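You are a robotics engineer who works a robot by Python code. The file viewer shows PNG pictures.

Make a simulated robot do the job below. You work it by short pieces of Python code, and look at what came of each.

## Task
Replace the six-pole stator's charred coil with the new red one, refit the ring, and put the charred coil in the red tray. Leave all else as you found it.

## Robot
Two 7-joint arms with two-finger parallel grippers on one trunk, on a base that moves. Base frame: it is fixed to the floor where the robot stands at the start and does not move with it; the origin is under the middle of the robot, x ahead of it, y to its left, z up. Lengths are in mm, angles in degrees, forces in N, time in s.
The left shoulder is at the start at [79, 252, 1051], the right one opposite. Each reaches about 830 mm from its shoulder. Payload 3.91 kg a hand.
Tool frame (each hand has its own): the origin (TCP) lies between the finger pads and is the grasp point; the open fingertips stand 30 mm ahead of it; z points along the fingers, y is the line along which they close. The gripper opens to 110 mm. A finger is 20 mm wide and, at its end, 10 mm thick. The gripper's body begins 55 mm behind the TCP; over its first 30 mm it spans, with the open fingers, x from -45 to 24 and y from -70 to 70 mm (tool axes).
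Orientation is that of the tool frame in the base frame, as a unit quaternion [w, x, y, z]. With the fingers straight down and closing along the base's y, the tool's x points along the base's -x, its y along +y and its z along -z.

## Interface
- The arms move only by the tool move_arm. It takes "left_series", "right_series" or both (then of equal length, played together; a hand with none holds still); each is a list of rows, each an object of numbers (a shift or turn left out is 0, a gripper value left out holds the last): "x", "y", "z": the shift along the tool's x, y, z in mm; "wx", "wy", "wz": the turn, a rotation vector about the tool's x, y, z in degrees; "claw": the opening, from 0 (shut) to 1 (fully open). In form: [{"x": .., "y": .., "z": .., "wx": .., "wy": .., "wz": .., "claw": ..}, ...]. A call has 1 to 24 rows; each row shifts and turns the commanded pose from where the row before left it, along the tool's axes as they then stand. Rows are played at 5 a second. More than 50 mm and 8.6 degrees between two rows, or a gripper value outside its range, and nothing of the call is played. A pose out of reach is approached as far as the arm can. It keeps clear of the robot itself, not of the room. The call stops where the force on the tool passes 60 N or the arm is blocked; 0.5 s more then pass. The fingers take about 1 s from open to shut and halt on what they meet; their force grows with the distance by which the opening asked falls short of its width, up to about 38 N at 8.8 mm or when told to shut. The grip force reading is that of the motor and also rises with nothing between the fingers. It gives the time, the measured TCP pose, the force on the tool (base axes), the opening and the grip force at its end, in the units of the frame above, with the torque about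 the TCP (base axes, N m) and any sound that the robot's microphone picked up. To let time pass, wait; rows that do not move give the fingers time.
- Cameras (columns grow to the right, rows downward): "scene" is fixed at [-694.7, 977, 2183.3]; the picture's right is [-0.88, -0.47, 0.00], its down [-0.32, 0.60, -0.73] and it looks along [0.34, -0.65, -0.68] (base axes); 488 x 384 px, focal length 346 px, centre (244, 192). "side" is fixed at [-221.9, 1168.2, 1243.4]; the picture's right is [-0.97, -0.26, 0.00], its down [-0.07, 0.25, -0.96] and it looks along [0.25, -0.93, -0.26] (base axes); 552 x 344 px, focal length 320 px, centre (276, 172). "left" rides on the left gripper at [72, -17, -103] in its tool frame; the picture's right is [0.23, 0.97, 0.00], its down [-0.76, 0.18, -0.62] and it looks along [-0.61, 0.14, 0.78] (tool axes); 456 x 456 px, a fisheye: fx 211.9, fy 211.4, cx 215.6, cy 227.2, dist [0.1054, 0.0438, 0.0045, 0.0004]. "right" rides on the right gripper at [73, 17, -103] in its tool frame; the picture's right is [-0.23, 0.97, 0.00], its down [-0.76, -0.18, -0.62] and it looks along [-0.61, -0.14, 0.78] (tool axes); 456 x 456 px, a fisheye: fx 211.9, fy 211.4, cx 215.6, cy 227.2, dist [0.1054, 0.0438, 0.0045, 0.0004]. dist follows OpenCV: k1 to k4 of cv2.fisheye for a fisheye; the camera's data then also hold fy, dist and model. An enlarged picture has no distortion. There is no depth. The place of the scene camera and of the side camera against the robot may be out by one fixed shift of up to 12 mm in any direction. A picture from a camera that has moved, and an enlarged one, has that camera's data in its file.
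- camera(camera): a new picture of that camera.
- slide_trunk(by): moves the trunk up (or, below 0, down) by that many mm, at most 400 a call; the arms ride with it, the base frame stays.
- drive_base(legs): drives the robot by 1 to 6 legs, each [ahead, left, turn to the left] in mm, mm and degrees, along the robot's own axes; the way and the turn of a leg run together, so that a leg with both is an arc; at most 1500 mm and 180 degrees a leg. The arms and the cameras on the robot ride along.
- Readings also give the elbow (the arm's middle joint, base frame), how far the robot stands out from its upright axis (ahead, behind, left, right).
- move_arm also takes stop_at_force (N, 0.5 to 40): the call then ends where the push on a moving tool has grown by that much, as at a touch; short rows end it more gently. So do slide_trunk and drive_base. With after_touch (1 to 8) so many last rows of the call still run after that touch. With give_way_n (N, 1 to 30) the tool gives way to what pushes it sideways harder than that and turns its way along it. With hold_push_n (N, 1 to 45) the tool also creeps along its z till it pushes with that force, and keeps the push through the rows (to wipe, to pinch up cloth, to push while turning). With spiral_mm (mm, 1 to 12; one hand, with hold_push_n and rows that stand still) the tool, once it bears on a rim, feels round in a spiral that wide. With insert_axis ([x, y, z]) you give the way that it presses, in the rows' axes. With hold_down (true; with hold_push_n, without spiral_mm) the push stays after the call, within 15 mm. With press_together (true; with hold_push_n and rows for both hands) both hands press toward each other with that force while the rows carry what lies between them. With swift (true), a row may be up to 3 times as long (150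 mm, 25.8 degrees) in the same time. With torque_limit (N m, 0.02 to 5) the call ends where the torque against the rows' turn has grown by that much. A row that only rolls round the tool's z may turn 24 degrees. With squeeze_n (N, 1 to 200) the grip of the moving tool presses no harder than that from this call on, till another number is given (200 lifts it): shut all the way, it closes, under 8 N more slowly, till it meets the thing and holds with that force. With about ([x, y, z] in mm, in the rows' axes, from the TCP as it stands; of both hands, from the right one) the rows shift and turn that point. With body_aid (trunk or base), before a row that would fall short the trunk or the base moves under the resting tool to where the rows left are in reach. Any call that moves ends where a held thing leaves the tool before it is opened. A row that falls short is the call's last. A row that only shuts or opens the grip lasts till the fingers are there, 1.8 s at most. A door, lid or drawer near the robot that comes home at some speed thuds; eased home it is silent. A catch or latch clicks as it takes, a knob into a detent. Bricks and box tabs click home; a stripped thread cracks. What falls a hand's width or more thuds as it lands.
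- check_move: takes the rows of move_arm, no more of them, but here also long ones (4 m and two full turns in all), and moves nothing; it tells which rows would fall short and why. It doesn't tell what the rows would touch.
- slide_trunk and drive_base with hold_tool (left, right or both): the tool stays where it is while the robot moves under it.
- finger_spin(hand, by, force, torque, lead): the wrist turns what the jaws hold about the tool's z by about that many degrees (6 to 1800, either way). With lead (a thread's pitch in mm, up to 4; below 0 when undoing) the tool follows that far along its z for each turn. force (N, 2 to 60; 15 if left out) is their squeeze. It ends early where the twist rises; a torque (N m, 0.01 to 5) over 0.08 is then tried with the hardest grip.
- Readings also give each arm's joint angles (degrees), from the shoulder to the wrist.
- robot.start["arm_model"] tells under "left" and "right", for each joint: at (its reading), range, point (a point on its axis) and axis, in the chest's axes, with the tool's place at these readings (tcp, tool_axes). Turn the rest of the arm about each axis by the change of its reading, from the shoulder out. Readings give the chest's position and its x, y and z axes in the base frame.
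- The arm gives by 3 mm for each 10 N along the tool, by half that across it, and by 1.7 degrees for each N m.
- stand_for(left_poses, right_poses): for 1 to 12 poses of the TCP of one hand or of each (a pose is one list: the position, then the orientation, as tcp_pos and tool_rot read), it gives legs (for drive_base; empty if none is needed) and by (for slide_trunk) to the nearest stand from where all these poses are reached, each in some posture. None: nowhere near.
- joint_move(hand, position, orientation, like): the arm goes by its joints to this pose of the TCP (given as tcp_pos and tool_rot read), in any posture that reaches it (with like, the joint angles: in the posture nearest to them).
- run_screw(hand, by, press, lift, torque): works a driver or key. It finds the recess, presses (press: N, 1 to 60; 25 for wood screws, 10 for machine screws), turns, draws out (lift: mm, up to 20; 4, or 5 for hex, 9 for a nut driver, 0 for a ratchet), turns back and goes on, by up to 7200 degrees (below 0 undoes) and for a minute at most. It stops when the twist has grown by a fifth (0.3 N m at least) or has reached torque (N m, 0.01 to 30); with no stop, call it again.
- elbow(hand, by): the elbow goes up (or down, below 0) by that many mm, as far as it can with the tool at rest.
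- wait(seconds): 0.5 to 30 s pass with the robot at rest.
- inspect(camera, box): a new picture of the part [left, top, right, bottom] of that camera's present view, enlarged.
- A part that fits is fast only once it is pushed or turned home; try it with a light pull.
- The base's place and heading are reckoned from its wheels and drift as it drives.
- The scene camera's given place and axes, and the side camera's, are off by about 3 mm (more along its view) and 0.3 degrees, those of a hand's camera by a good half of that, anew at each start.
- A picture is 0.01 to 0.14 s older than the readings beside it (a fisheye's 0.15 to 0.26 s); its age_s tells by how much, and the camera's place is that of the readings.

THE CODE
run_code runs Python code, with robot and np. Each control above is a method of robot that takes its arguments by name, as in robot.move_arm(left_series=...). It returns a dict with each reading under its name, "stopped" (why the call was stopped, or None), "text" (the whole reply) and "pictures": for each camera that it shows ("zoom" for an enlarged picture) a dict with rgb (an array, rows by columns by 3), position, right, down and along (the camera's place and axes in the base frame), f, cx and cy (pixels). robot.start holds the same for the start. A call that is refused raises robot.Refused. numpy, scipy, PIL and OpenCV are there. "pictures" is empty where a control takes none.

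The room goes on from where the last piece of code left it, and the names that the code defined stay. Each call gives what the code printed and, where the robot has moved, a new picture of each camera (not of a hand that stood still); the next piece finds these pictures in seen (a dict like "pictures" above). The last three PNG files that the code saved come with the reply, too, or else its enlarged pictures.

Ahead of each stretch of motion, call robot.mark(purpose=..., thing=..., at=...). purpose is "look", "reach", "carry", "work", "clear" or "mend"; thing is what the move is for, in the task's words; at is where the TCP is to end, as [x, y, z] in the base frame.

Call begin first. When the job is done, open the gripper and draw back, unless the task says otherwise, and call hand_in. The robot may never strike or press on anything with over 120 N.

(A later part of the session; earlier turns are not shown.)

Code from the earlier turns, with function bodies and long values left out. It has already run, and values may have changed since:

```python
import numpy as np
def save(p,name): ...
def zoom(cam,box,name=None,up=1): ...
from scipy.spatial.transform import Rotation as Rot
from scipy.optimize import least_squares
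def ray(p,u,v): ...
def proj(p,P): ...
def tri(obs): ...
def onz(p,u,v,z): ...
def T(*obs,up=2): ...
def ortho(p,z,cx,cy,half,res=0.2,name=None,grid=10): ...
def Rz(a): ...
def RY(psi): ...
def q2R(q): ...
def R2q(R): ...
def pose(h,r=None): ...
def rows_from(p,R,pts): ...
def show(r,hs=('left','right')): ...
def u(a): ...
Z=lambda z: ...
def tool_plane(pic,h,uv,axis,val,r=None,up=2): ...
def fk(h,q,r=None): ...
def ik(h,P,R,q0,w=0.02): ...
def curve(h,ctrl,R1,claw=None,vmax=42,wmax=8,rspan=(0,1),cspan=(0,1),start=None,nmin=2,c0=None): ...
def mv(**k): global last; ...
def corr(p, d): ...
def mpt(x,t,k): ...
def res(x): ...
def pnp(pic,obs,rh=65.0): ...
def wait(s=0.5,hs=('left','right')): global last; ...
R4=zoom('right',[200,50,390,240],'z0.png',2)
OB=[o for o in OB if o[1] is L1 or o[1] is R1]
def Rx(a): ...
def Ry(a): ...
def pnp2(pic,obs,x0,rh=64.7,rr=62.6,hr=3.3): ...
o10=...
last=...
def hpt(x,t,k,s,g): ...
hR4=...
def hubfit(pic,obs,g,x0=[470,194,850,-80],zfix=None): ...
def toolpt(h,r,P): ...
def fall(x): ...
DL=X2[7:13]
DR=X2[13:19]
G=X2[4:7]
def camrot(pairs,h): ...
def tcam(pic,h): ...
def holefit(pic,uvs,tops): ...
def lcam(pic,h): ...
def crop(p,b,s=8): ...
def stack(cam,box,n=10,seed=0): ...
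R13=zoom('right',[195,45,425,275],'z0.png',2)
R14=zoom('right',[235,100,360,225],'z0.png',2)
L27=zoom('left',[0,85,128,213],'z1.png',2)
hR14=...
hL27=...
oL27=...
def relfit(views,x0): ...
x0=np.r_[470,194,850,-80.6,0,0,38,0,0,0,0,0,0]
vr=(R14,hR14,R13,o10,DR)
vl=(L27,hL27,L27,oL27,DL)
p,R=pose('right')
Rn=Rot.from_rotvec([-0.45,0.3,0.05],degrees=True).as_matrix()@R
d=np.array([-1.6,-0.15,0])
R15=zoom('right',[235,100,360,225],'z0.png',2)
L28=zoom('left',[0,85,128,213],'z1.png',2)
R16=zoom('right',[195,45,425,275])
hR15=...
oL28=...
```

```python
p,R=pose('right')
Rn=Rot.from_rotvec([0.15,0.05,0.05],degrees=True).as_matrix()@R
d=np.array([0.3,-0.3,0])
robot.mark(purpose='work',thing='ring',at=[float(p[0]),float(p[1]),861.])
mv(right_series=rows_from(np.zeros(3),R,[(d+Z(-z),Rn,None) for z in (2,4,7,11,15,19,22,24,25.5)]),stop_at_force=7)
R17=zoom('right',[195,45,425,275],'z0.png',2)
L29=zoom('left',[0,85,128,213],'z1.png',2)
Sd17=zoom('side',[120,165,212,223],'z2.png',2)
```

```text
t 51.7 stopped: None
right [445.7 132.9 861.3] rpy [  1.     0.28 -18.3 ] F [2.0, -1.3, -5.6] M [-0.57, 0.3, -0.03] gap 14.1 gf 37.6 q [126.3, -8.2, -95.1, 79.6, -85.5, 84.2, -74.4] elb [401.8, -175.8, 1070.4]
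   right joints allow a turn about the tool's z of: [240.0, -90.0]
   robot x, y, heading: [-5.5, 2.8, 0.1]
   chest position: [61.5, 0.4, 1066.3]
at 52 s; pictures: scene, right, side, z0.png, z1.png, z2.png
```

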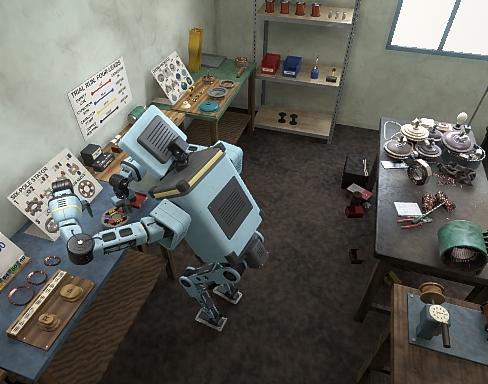

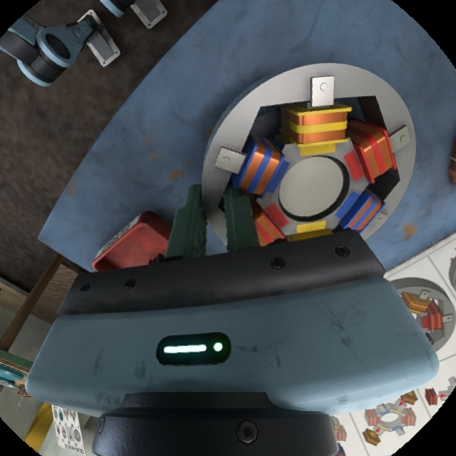

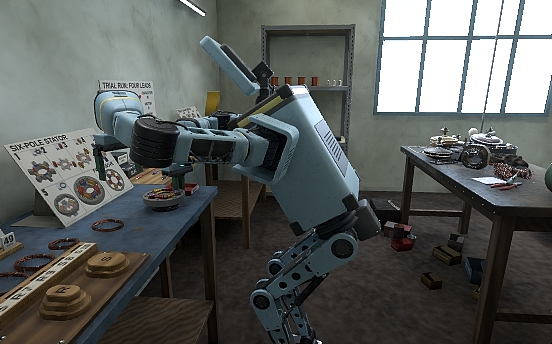

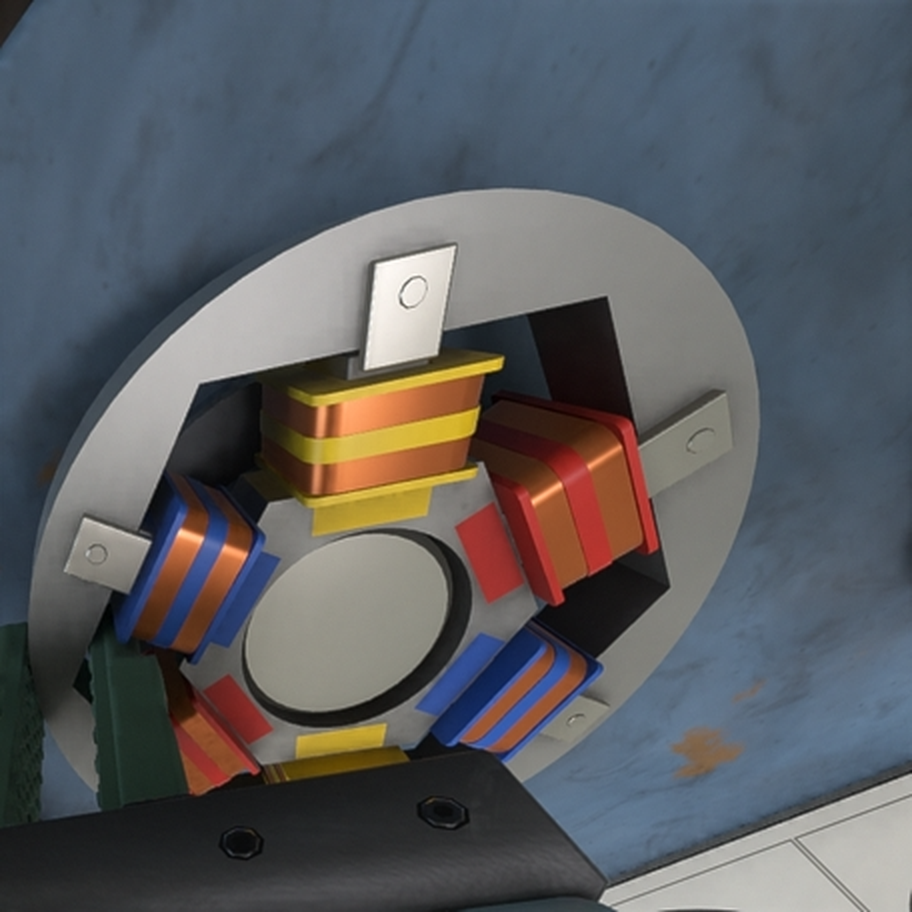

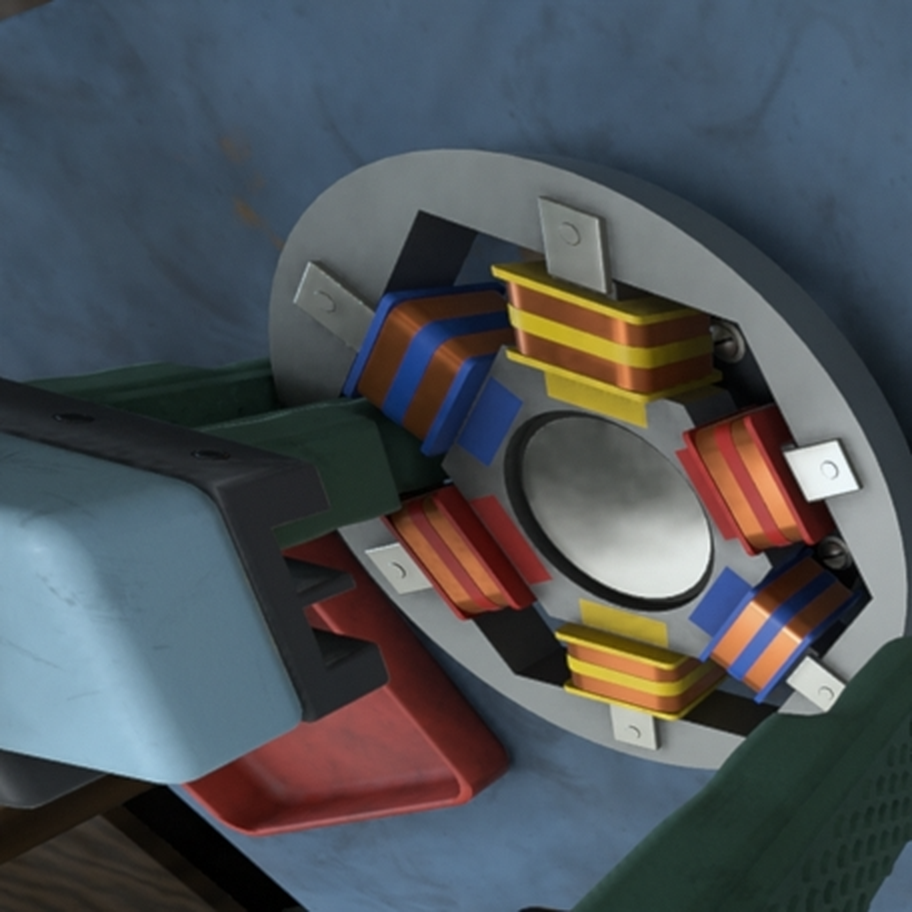

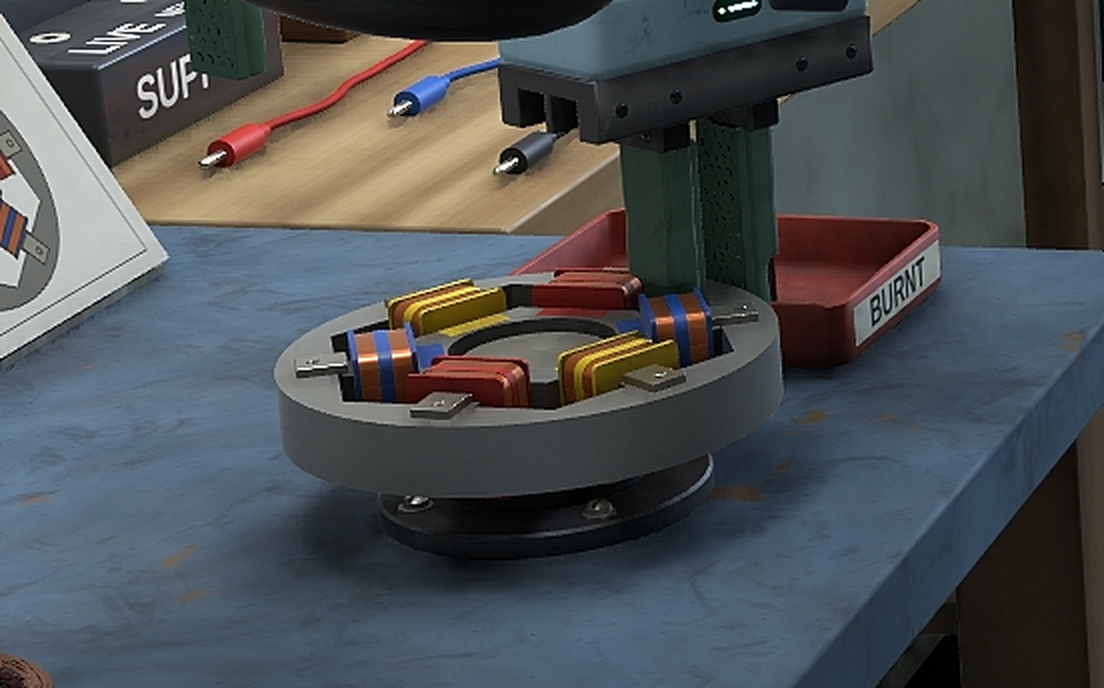

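```python
mv(right_series=[dict(z=0.9,wx=0.55,x=-0.3),dict(z=0.8,wx=0.5),dict(),dict()],stop_at_force=12)
R18=zoom('right',[195,45,425,275],'z0.png',2)
Sd18=zoom('side',[120,165,212,223],'z2.png',2)
```

```text
t 52.7 stopped: None
right [445.5 133.1 861.3] rpy [  0.53   0.32 -18.41] F [1.9, -1.0, -0.8] M [-0.4, 0.25, -0.04] gap 14.0 gf 37.9 q [126.3, -8.6, -95.1, 79.1, -85.3, 84.7, -74.3] elb [401.2, -171.7, 1070.3]
   right joints allow a turn about the tool's z of: [240.0, -90.0]
   robot x, y, heading: [-5.5, 2.8, 0.1]
   chest position: [61.3, 0.3, 1066.3]
at 53 s; pictures: scene, side, z0.png, z2.png
```

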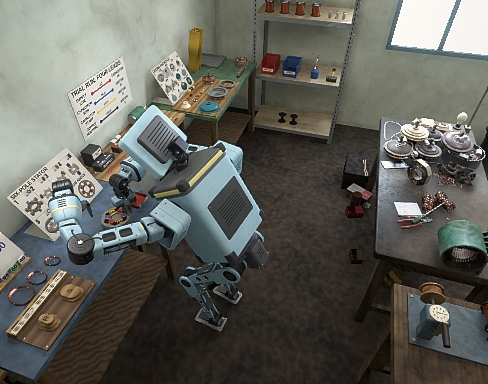

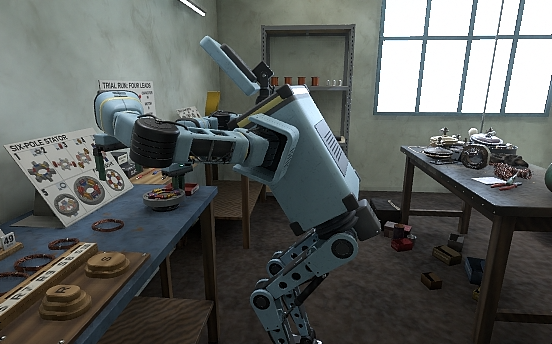

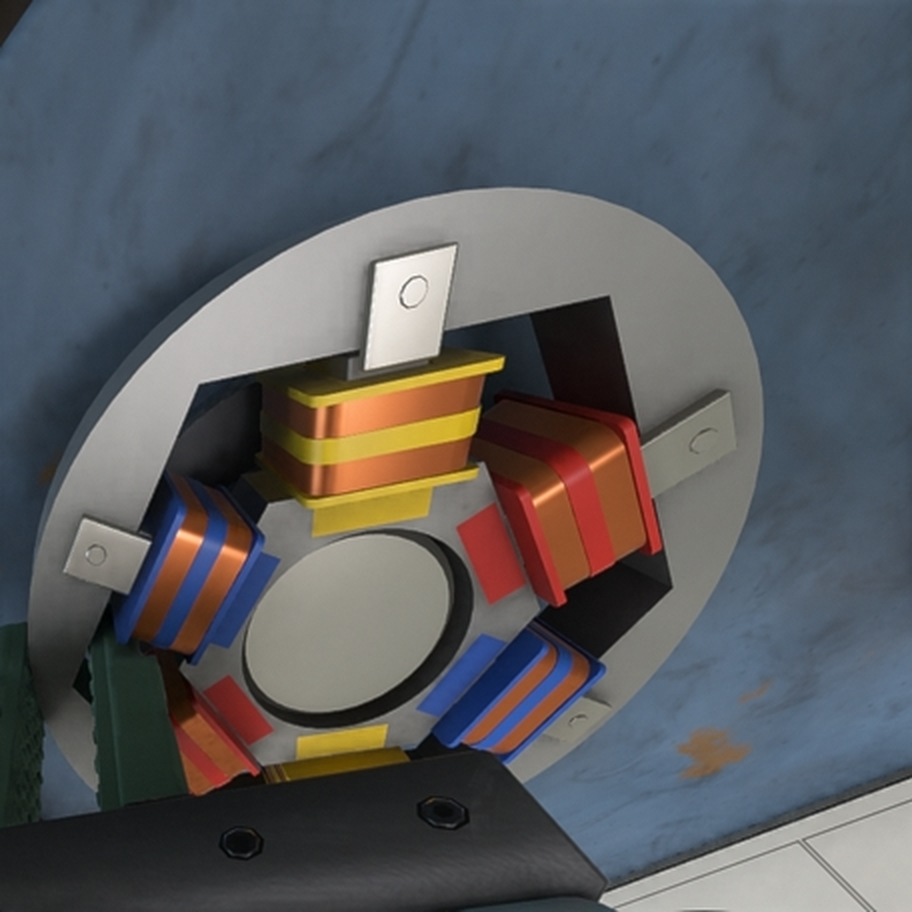

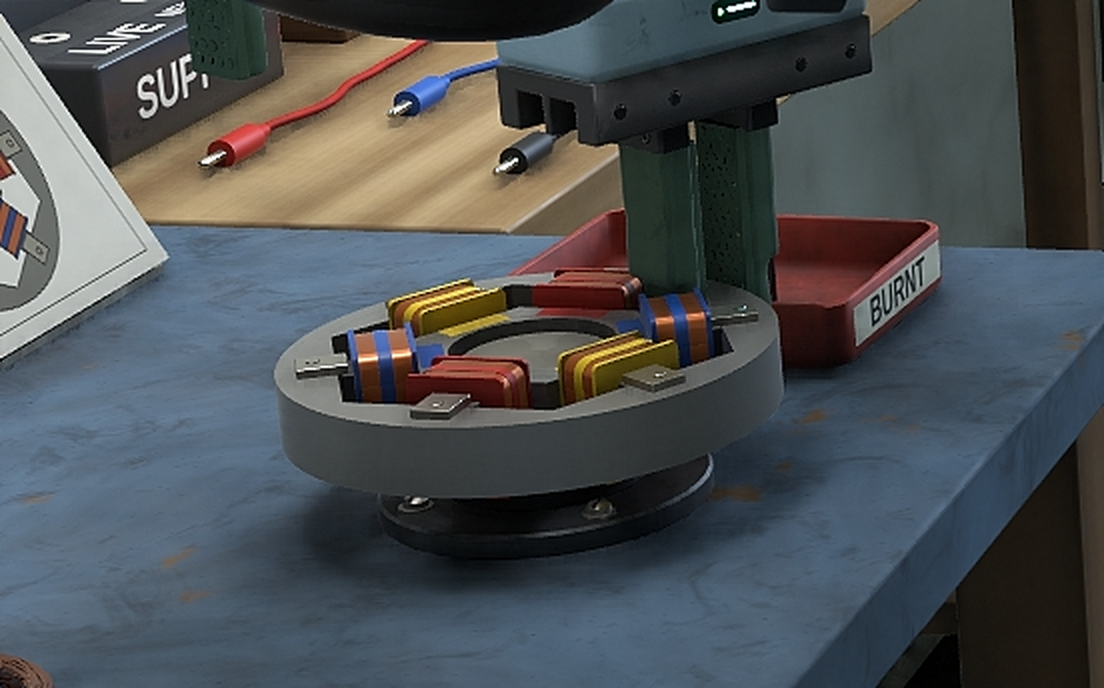

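```python
robot.mark(purpose='clear',thing='ring',at=[385.,-60.,1030.])
mv(right_series=[dict(claw=18.5/110),dict(y=-1.0)])
R19=zoom('right',[165,125,295,255],'z1.png',2)
if np.linalg.norm(last['right_force'])<6 and last['right_finger_gap']>16.5:
    p,R=pose('right')
    mv(right_series=rows_from(np.zeros(3),R,[(Z(z),R,None) for z in (6,18,34)]),stop_at_force=6)
R20=zoom('right',[195,45,395,245],'z0.png',2)
Sd19=zoom('side',[120,165,212,223],'z2.png',2)
```

```text
t 55.0 stopped: None
right [445.6 132.8 861.1] rpy [ -0.23  -0.04 -18.06] F [-0.9, -1.9, 7.6] M [0.1, -0.05, -0.06] gap 18.0 gf 0.0 q [126.3, -8.9, -95.2, 78.5, -85.2, 85.2, -75.0] elb [403.5, -170.5, 1072.9]
   right joints allow a turn about the tool's z of: [240.0, -90.0]
   robot x, y, heading: [-5.5, 2.8, 0.1]
   chest position: [61.0, 0.4, 1067.9]
at 55 s; pictures: scene, right, side, z1.png, z0.png, z2.png
```

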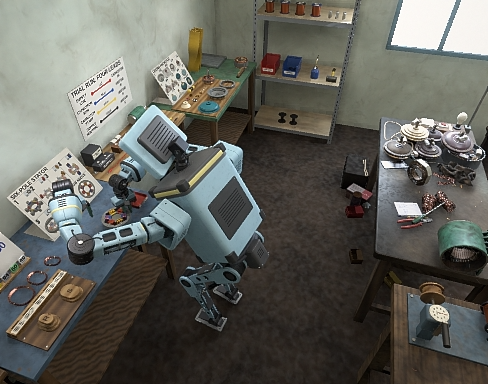

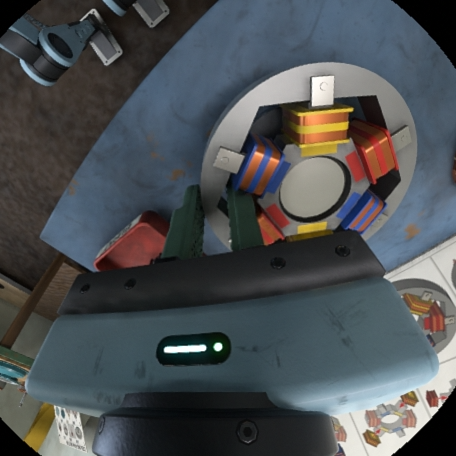

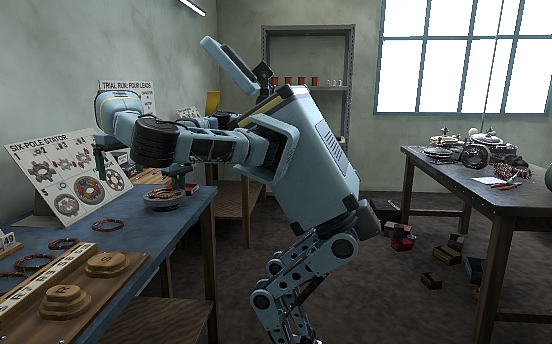

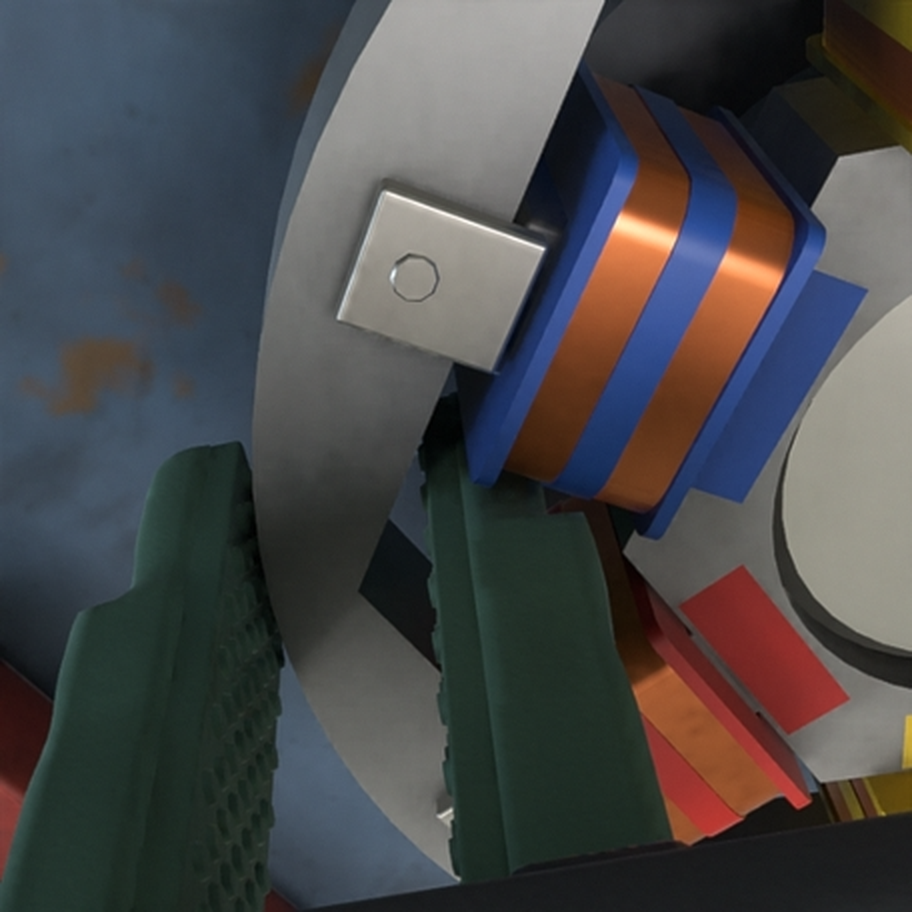

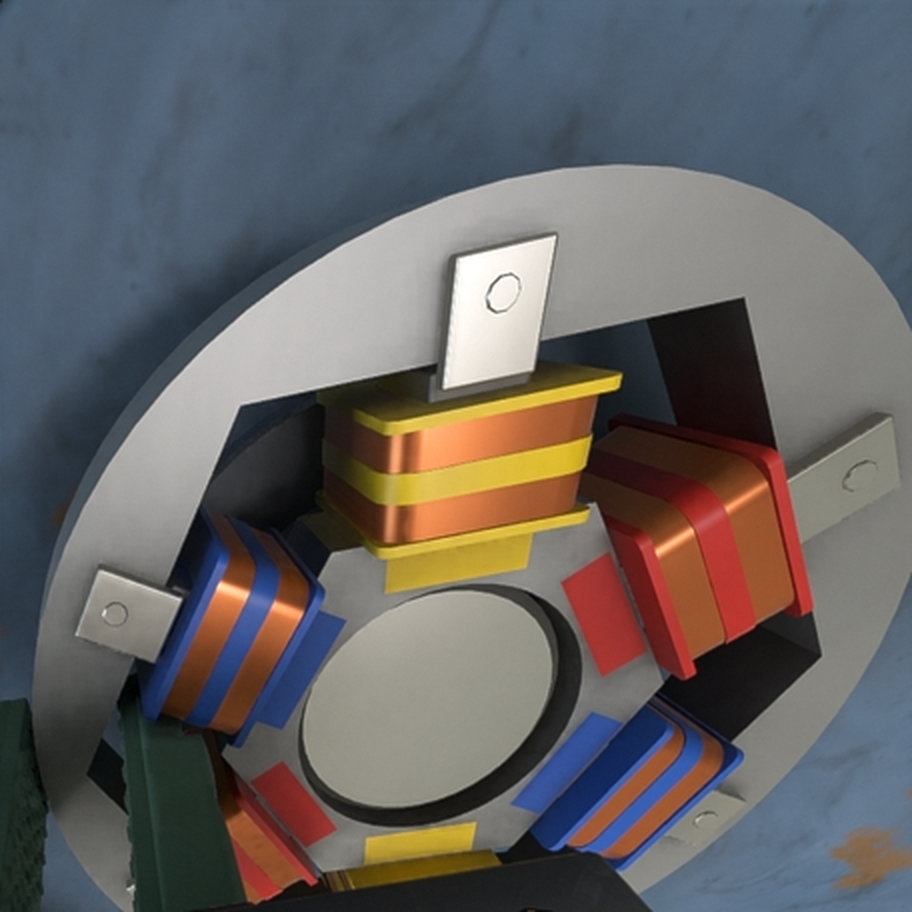

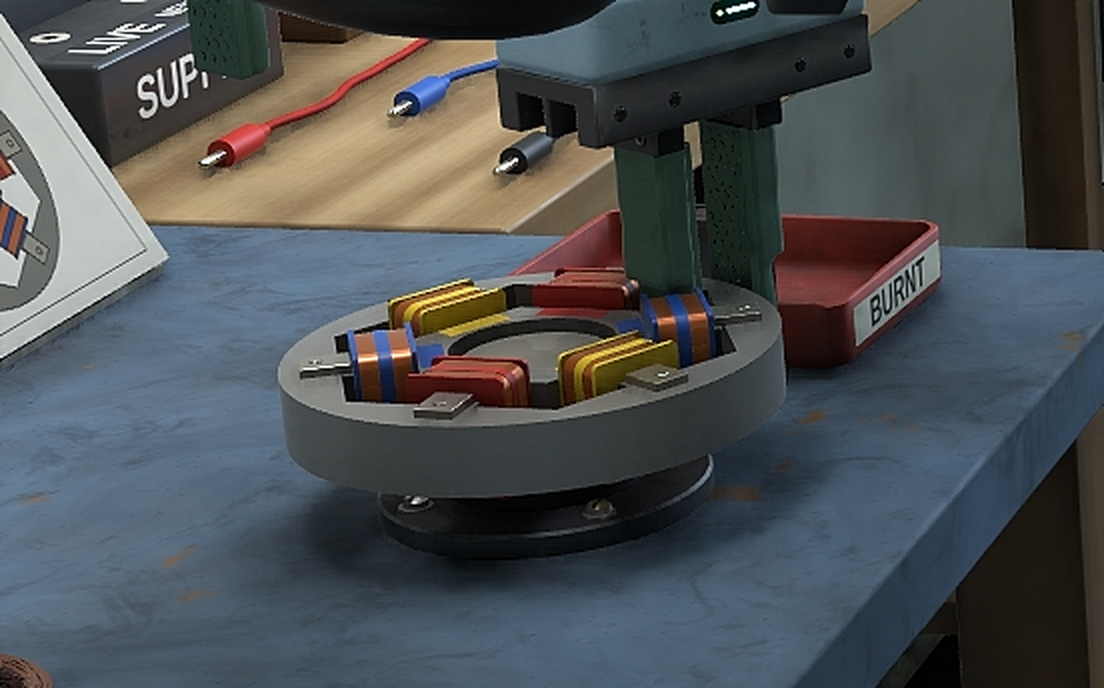

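```python
mv(right_series=[dict(z=-4,y=-0.6),dict(z=-8),dict(z=-14),dict(z=-16)],stop_at_force=14)
R20=zoom('right',[200,50,390,240],'z0.png',2)
L30=zoom('left',[0,85,128,213],'z1.png',2)
Sd19=zoom('side',[120,165,212,223],'z2.png',2)
```

```text
t 57.8 stopped: None
right [446.8 131.7 896.9] rpy [ -0.24   0.08 -17.72] F [0.1, -0.5, 0.4] M [0.01, 0.03, -0.04] gap 18.3 gf 0.0 q [129.5, -8.7, -92.2, 78.4, -82.5, 88.5, -75.4] elb [400.5, -174.3, 1093.1]
   right joints allow a turn about the tool's z of: [210.0, -90.0]
   robot x, y, heading: [-5.5, 2.8, 0.1]
   chest position: [61.5, 0.6, 1067.8]
at 58 s; pictures: scene, right, side, z0.png, z1.png, z2.png
```

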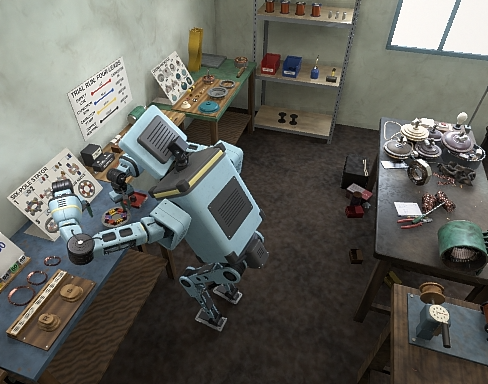

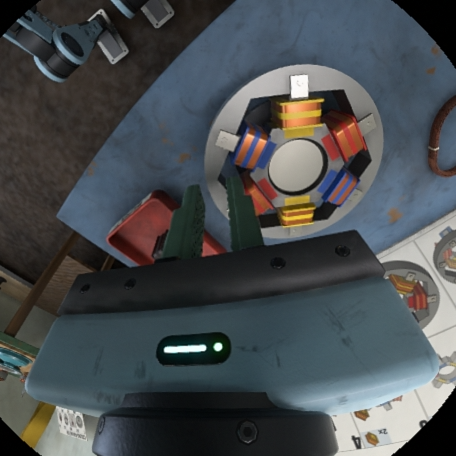

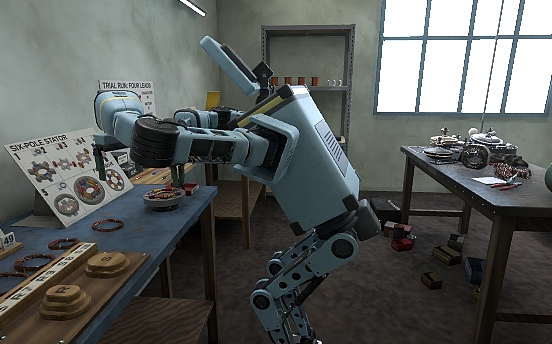

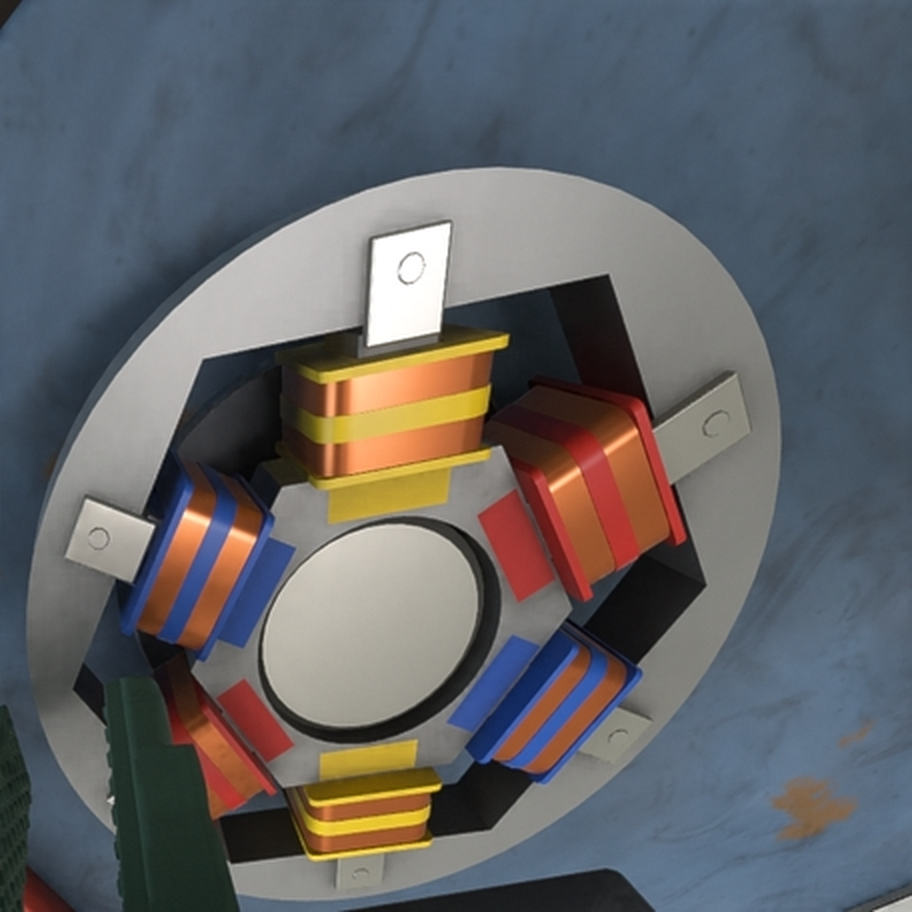

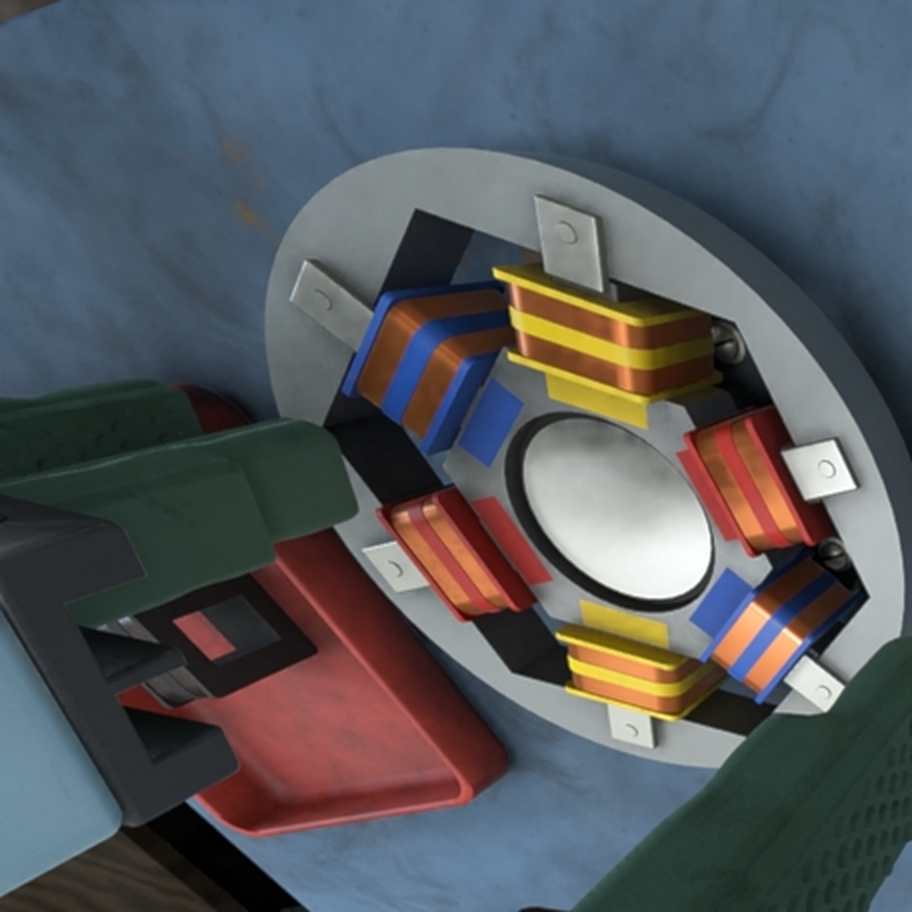

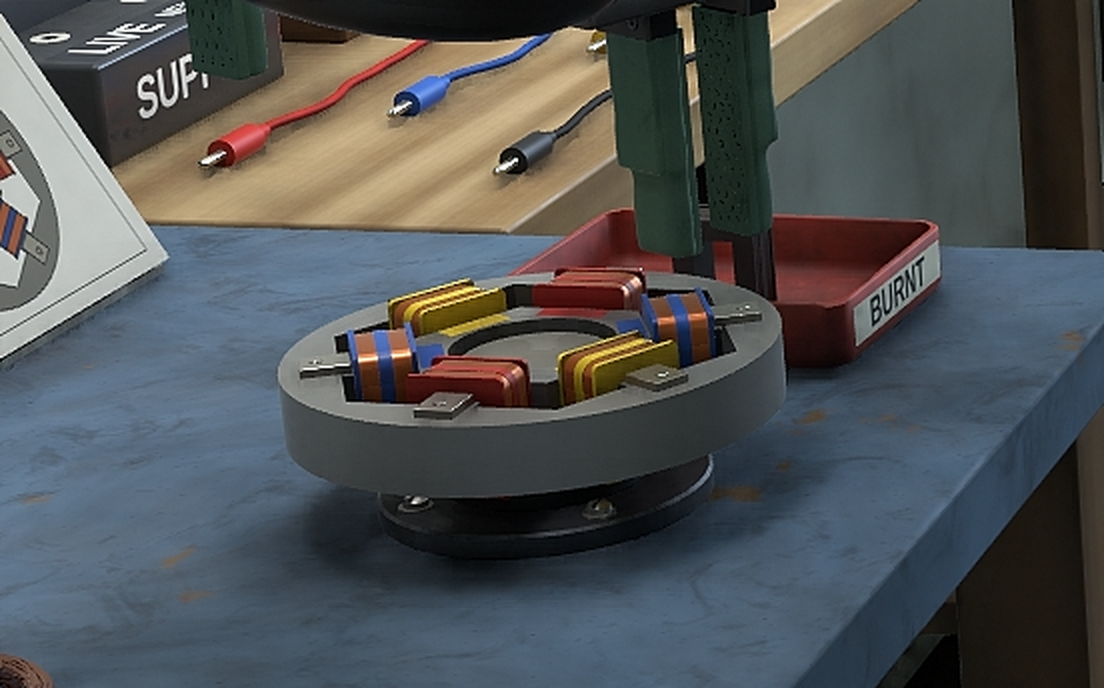

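```python
p,R=pose('right')
rows=curve('right',[p+Z(90),[385,-60,1030]],R,claw=1.0,cspan=(.15,1))
print(robot.check_move(right_series=rows)['text'])
mv(right_series=rows)
L31=zoom('left',[0,85,128,213],'z1.png',2)
S3=zoom('scene',[80,180,161,244],'z0.png',2)
Sd20=zoom('side',[100,165,205,230],'z2.png',2)
hR20=[('lab',0,-1,(244,678)),('lab',0,1,(295,745)),('lab',1,-1,(322,753)),('lab',1,1,(418,739)),('lab',2,-1,(448,723)),('lab',2,1,(511,635)),('lab',3,-1,(519,602)),('lab',3,1,(477,514)),('lab',4,-1,(447,501)),('lab',4,1,(328,523)),('lab',5,-1,(295,545)),('lab',5,1,(243,648)),('hex',2,0,(572,606)),('hex',3,0,(502,445))]
oR20=[('riv',5,(99,538)),('riv',4,(412,267)),('riv',3,(716,423)),('riv',2,(619,736)),('riv',1,(361,875)),('hex',4,(203,359)),('hex',3,(609,274)),('hex',2,(707,585)),('hex',1,(493,829)),('hex',5,(73,688))]
relfit([(R20,hR20,R20,oR20,DR)],x0)
relfit([(R4,hR4,R4,[(t,k,uv) for h,p_,t,k,uv in OB if p_ is R4],DR)],x0)
```

```text
every row is in reach
t 60.1 stopped: None
right [ 382.9  -57.3 1032.7] rpy [ -0.45  -0.07 -17.83] F [-0.7, 0.4, -0.4] M [-0.03, -0.01, 0.01] gap 110.0 gf 0.1 q [140.5, 23.5, -78.0, 113.7, -66.8, 100.6, -68.1] elb [379.3, -361.4, 1161.7]
   right joints allow a turn about the tool's z of: [250.0, -110.0]
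   robot x, y, heading: [-5.5, 2.8, 0.1]
   chest position: [60.9, -0.3, 1065.5]
hub [469.65 193.12 849.68 -80.36] ring rel [-0.42 -0.14 -0.02 -0.24 -0.32 -0.17] sd [0.19 0.11 0.36 0.12 0.21 0.17] sh [0. 0. 0.] rms 0.7749028498946728
hub [469.84 194.2  850.08 -79.36] ring rel [-0.29 -0.17  0.08 -0.05  0.19  0.06] sd [0.18 0.11 0.35 0.12 0.18 0.16] sh [0. 0. 0.] rms 0.9846524767060805
at 60 s; pictures: scene, right, side, z1.png, z0.png, z2.png
```

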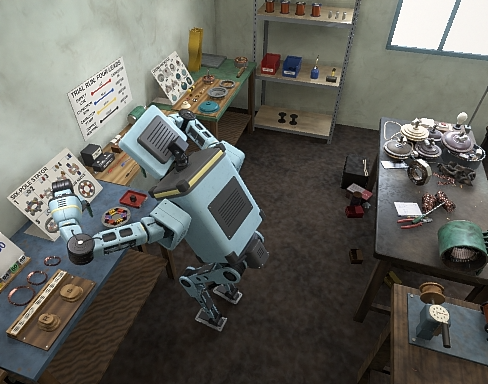

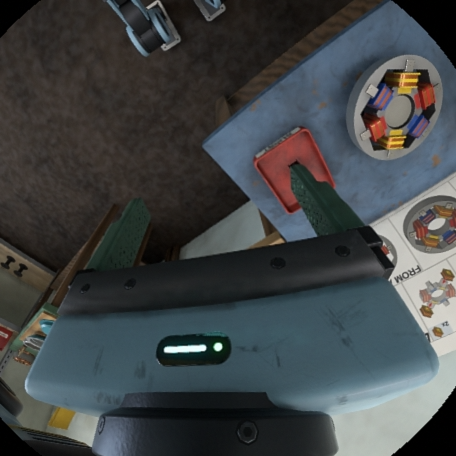

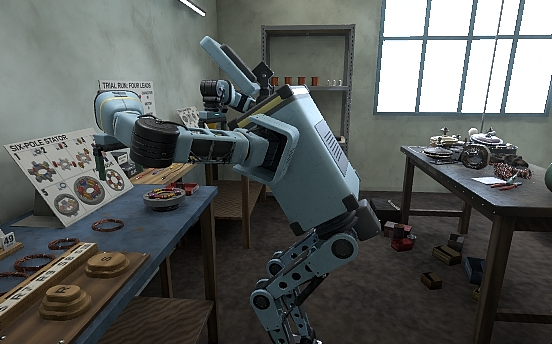

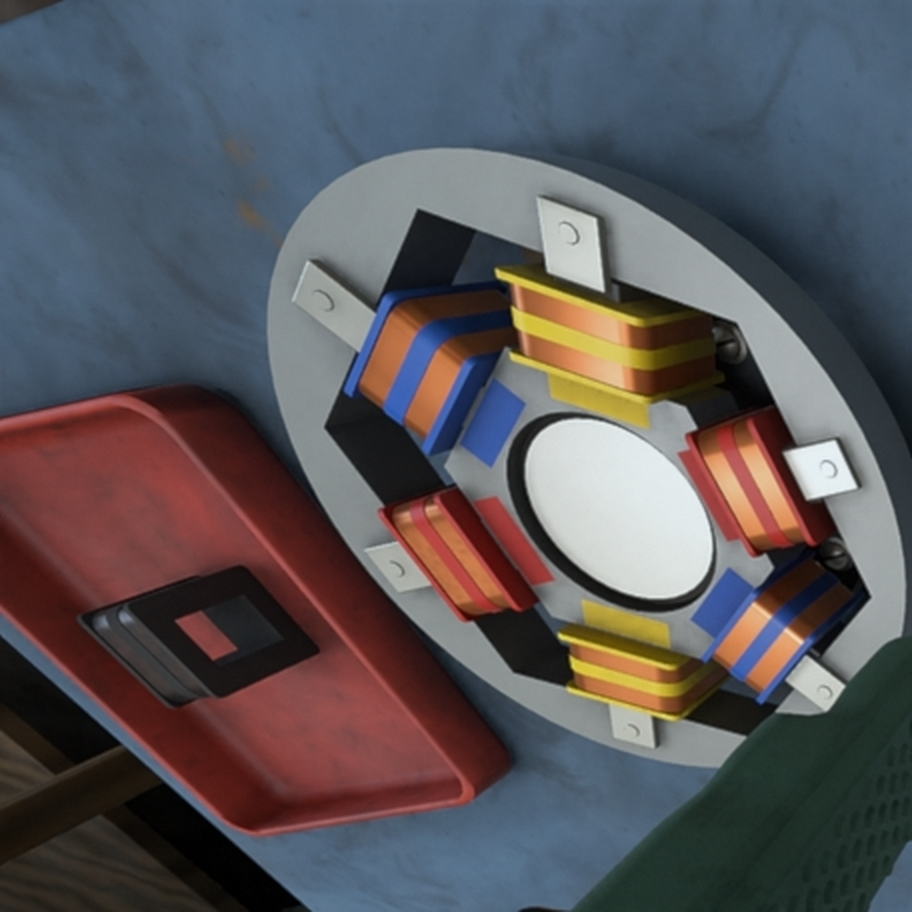

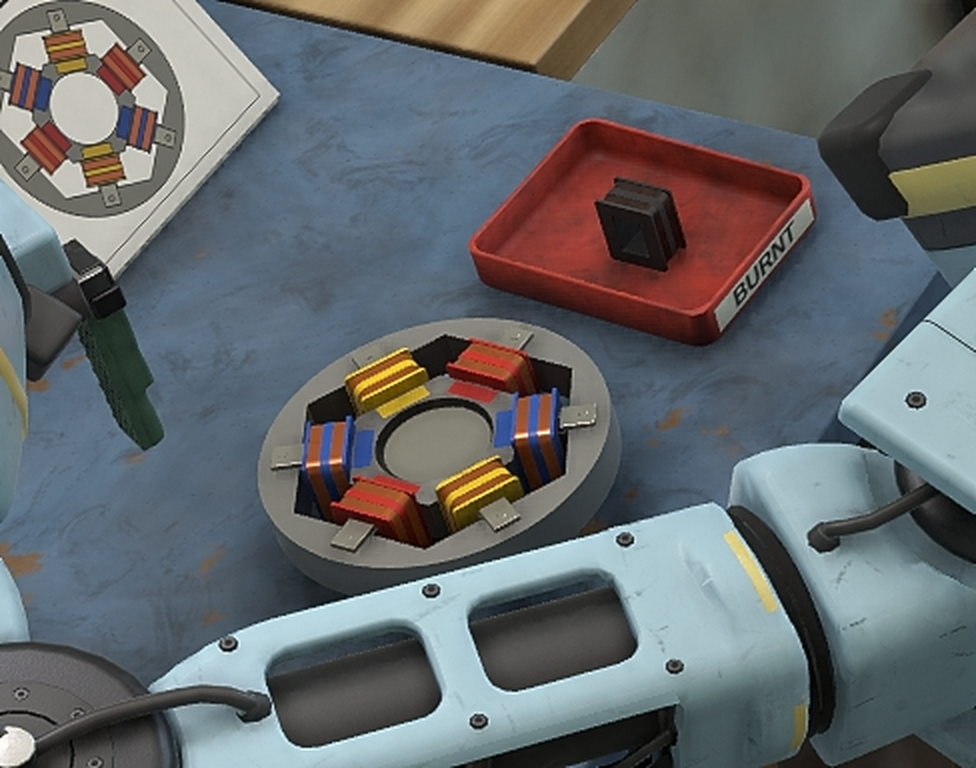

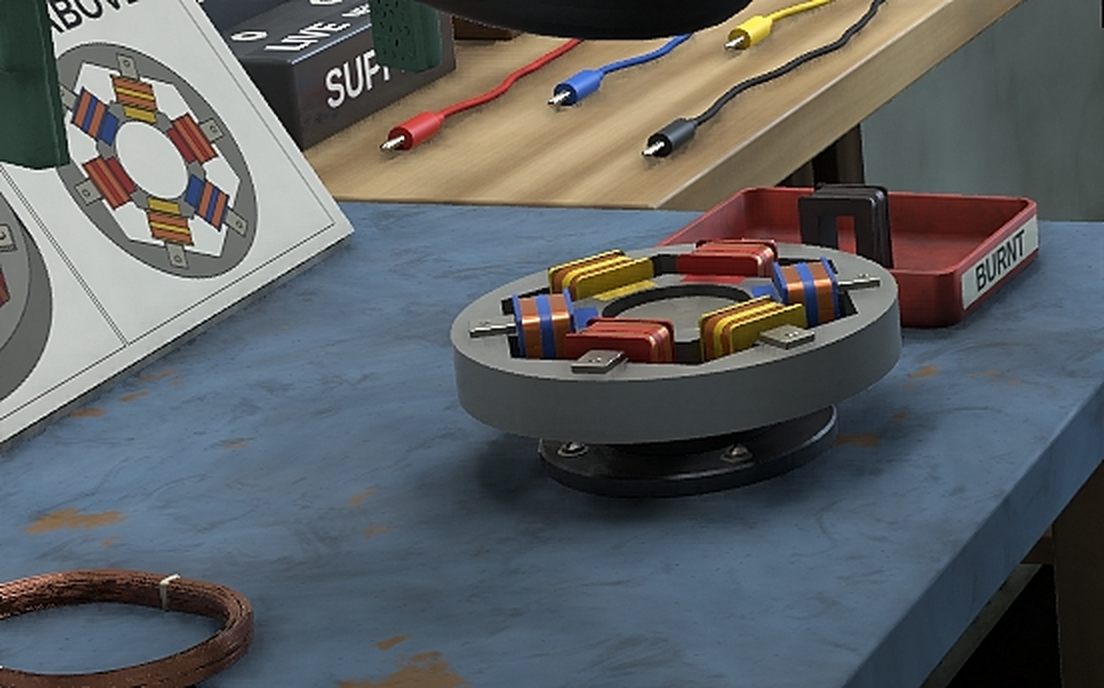

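Request:
hand_in()

```text
Handed in.
```

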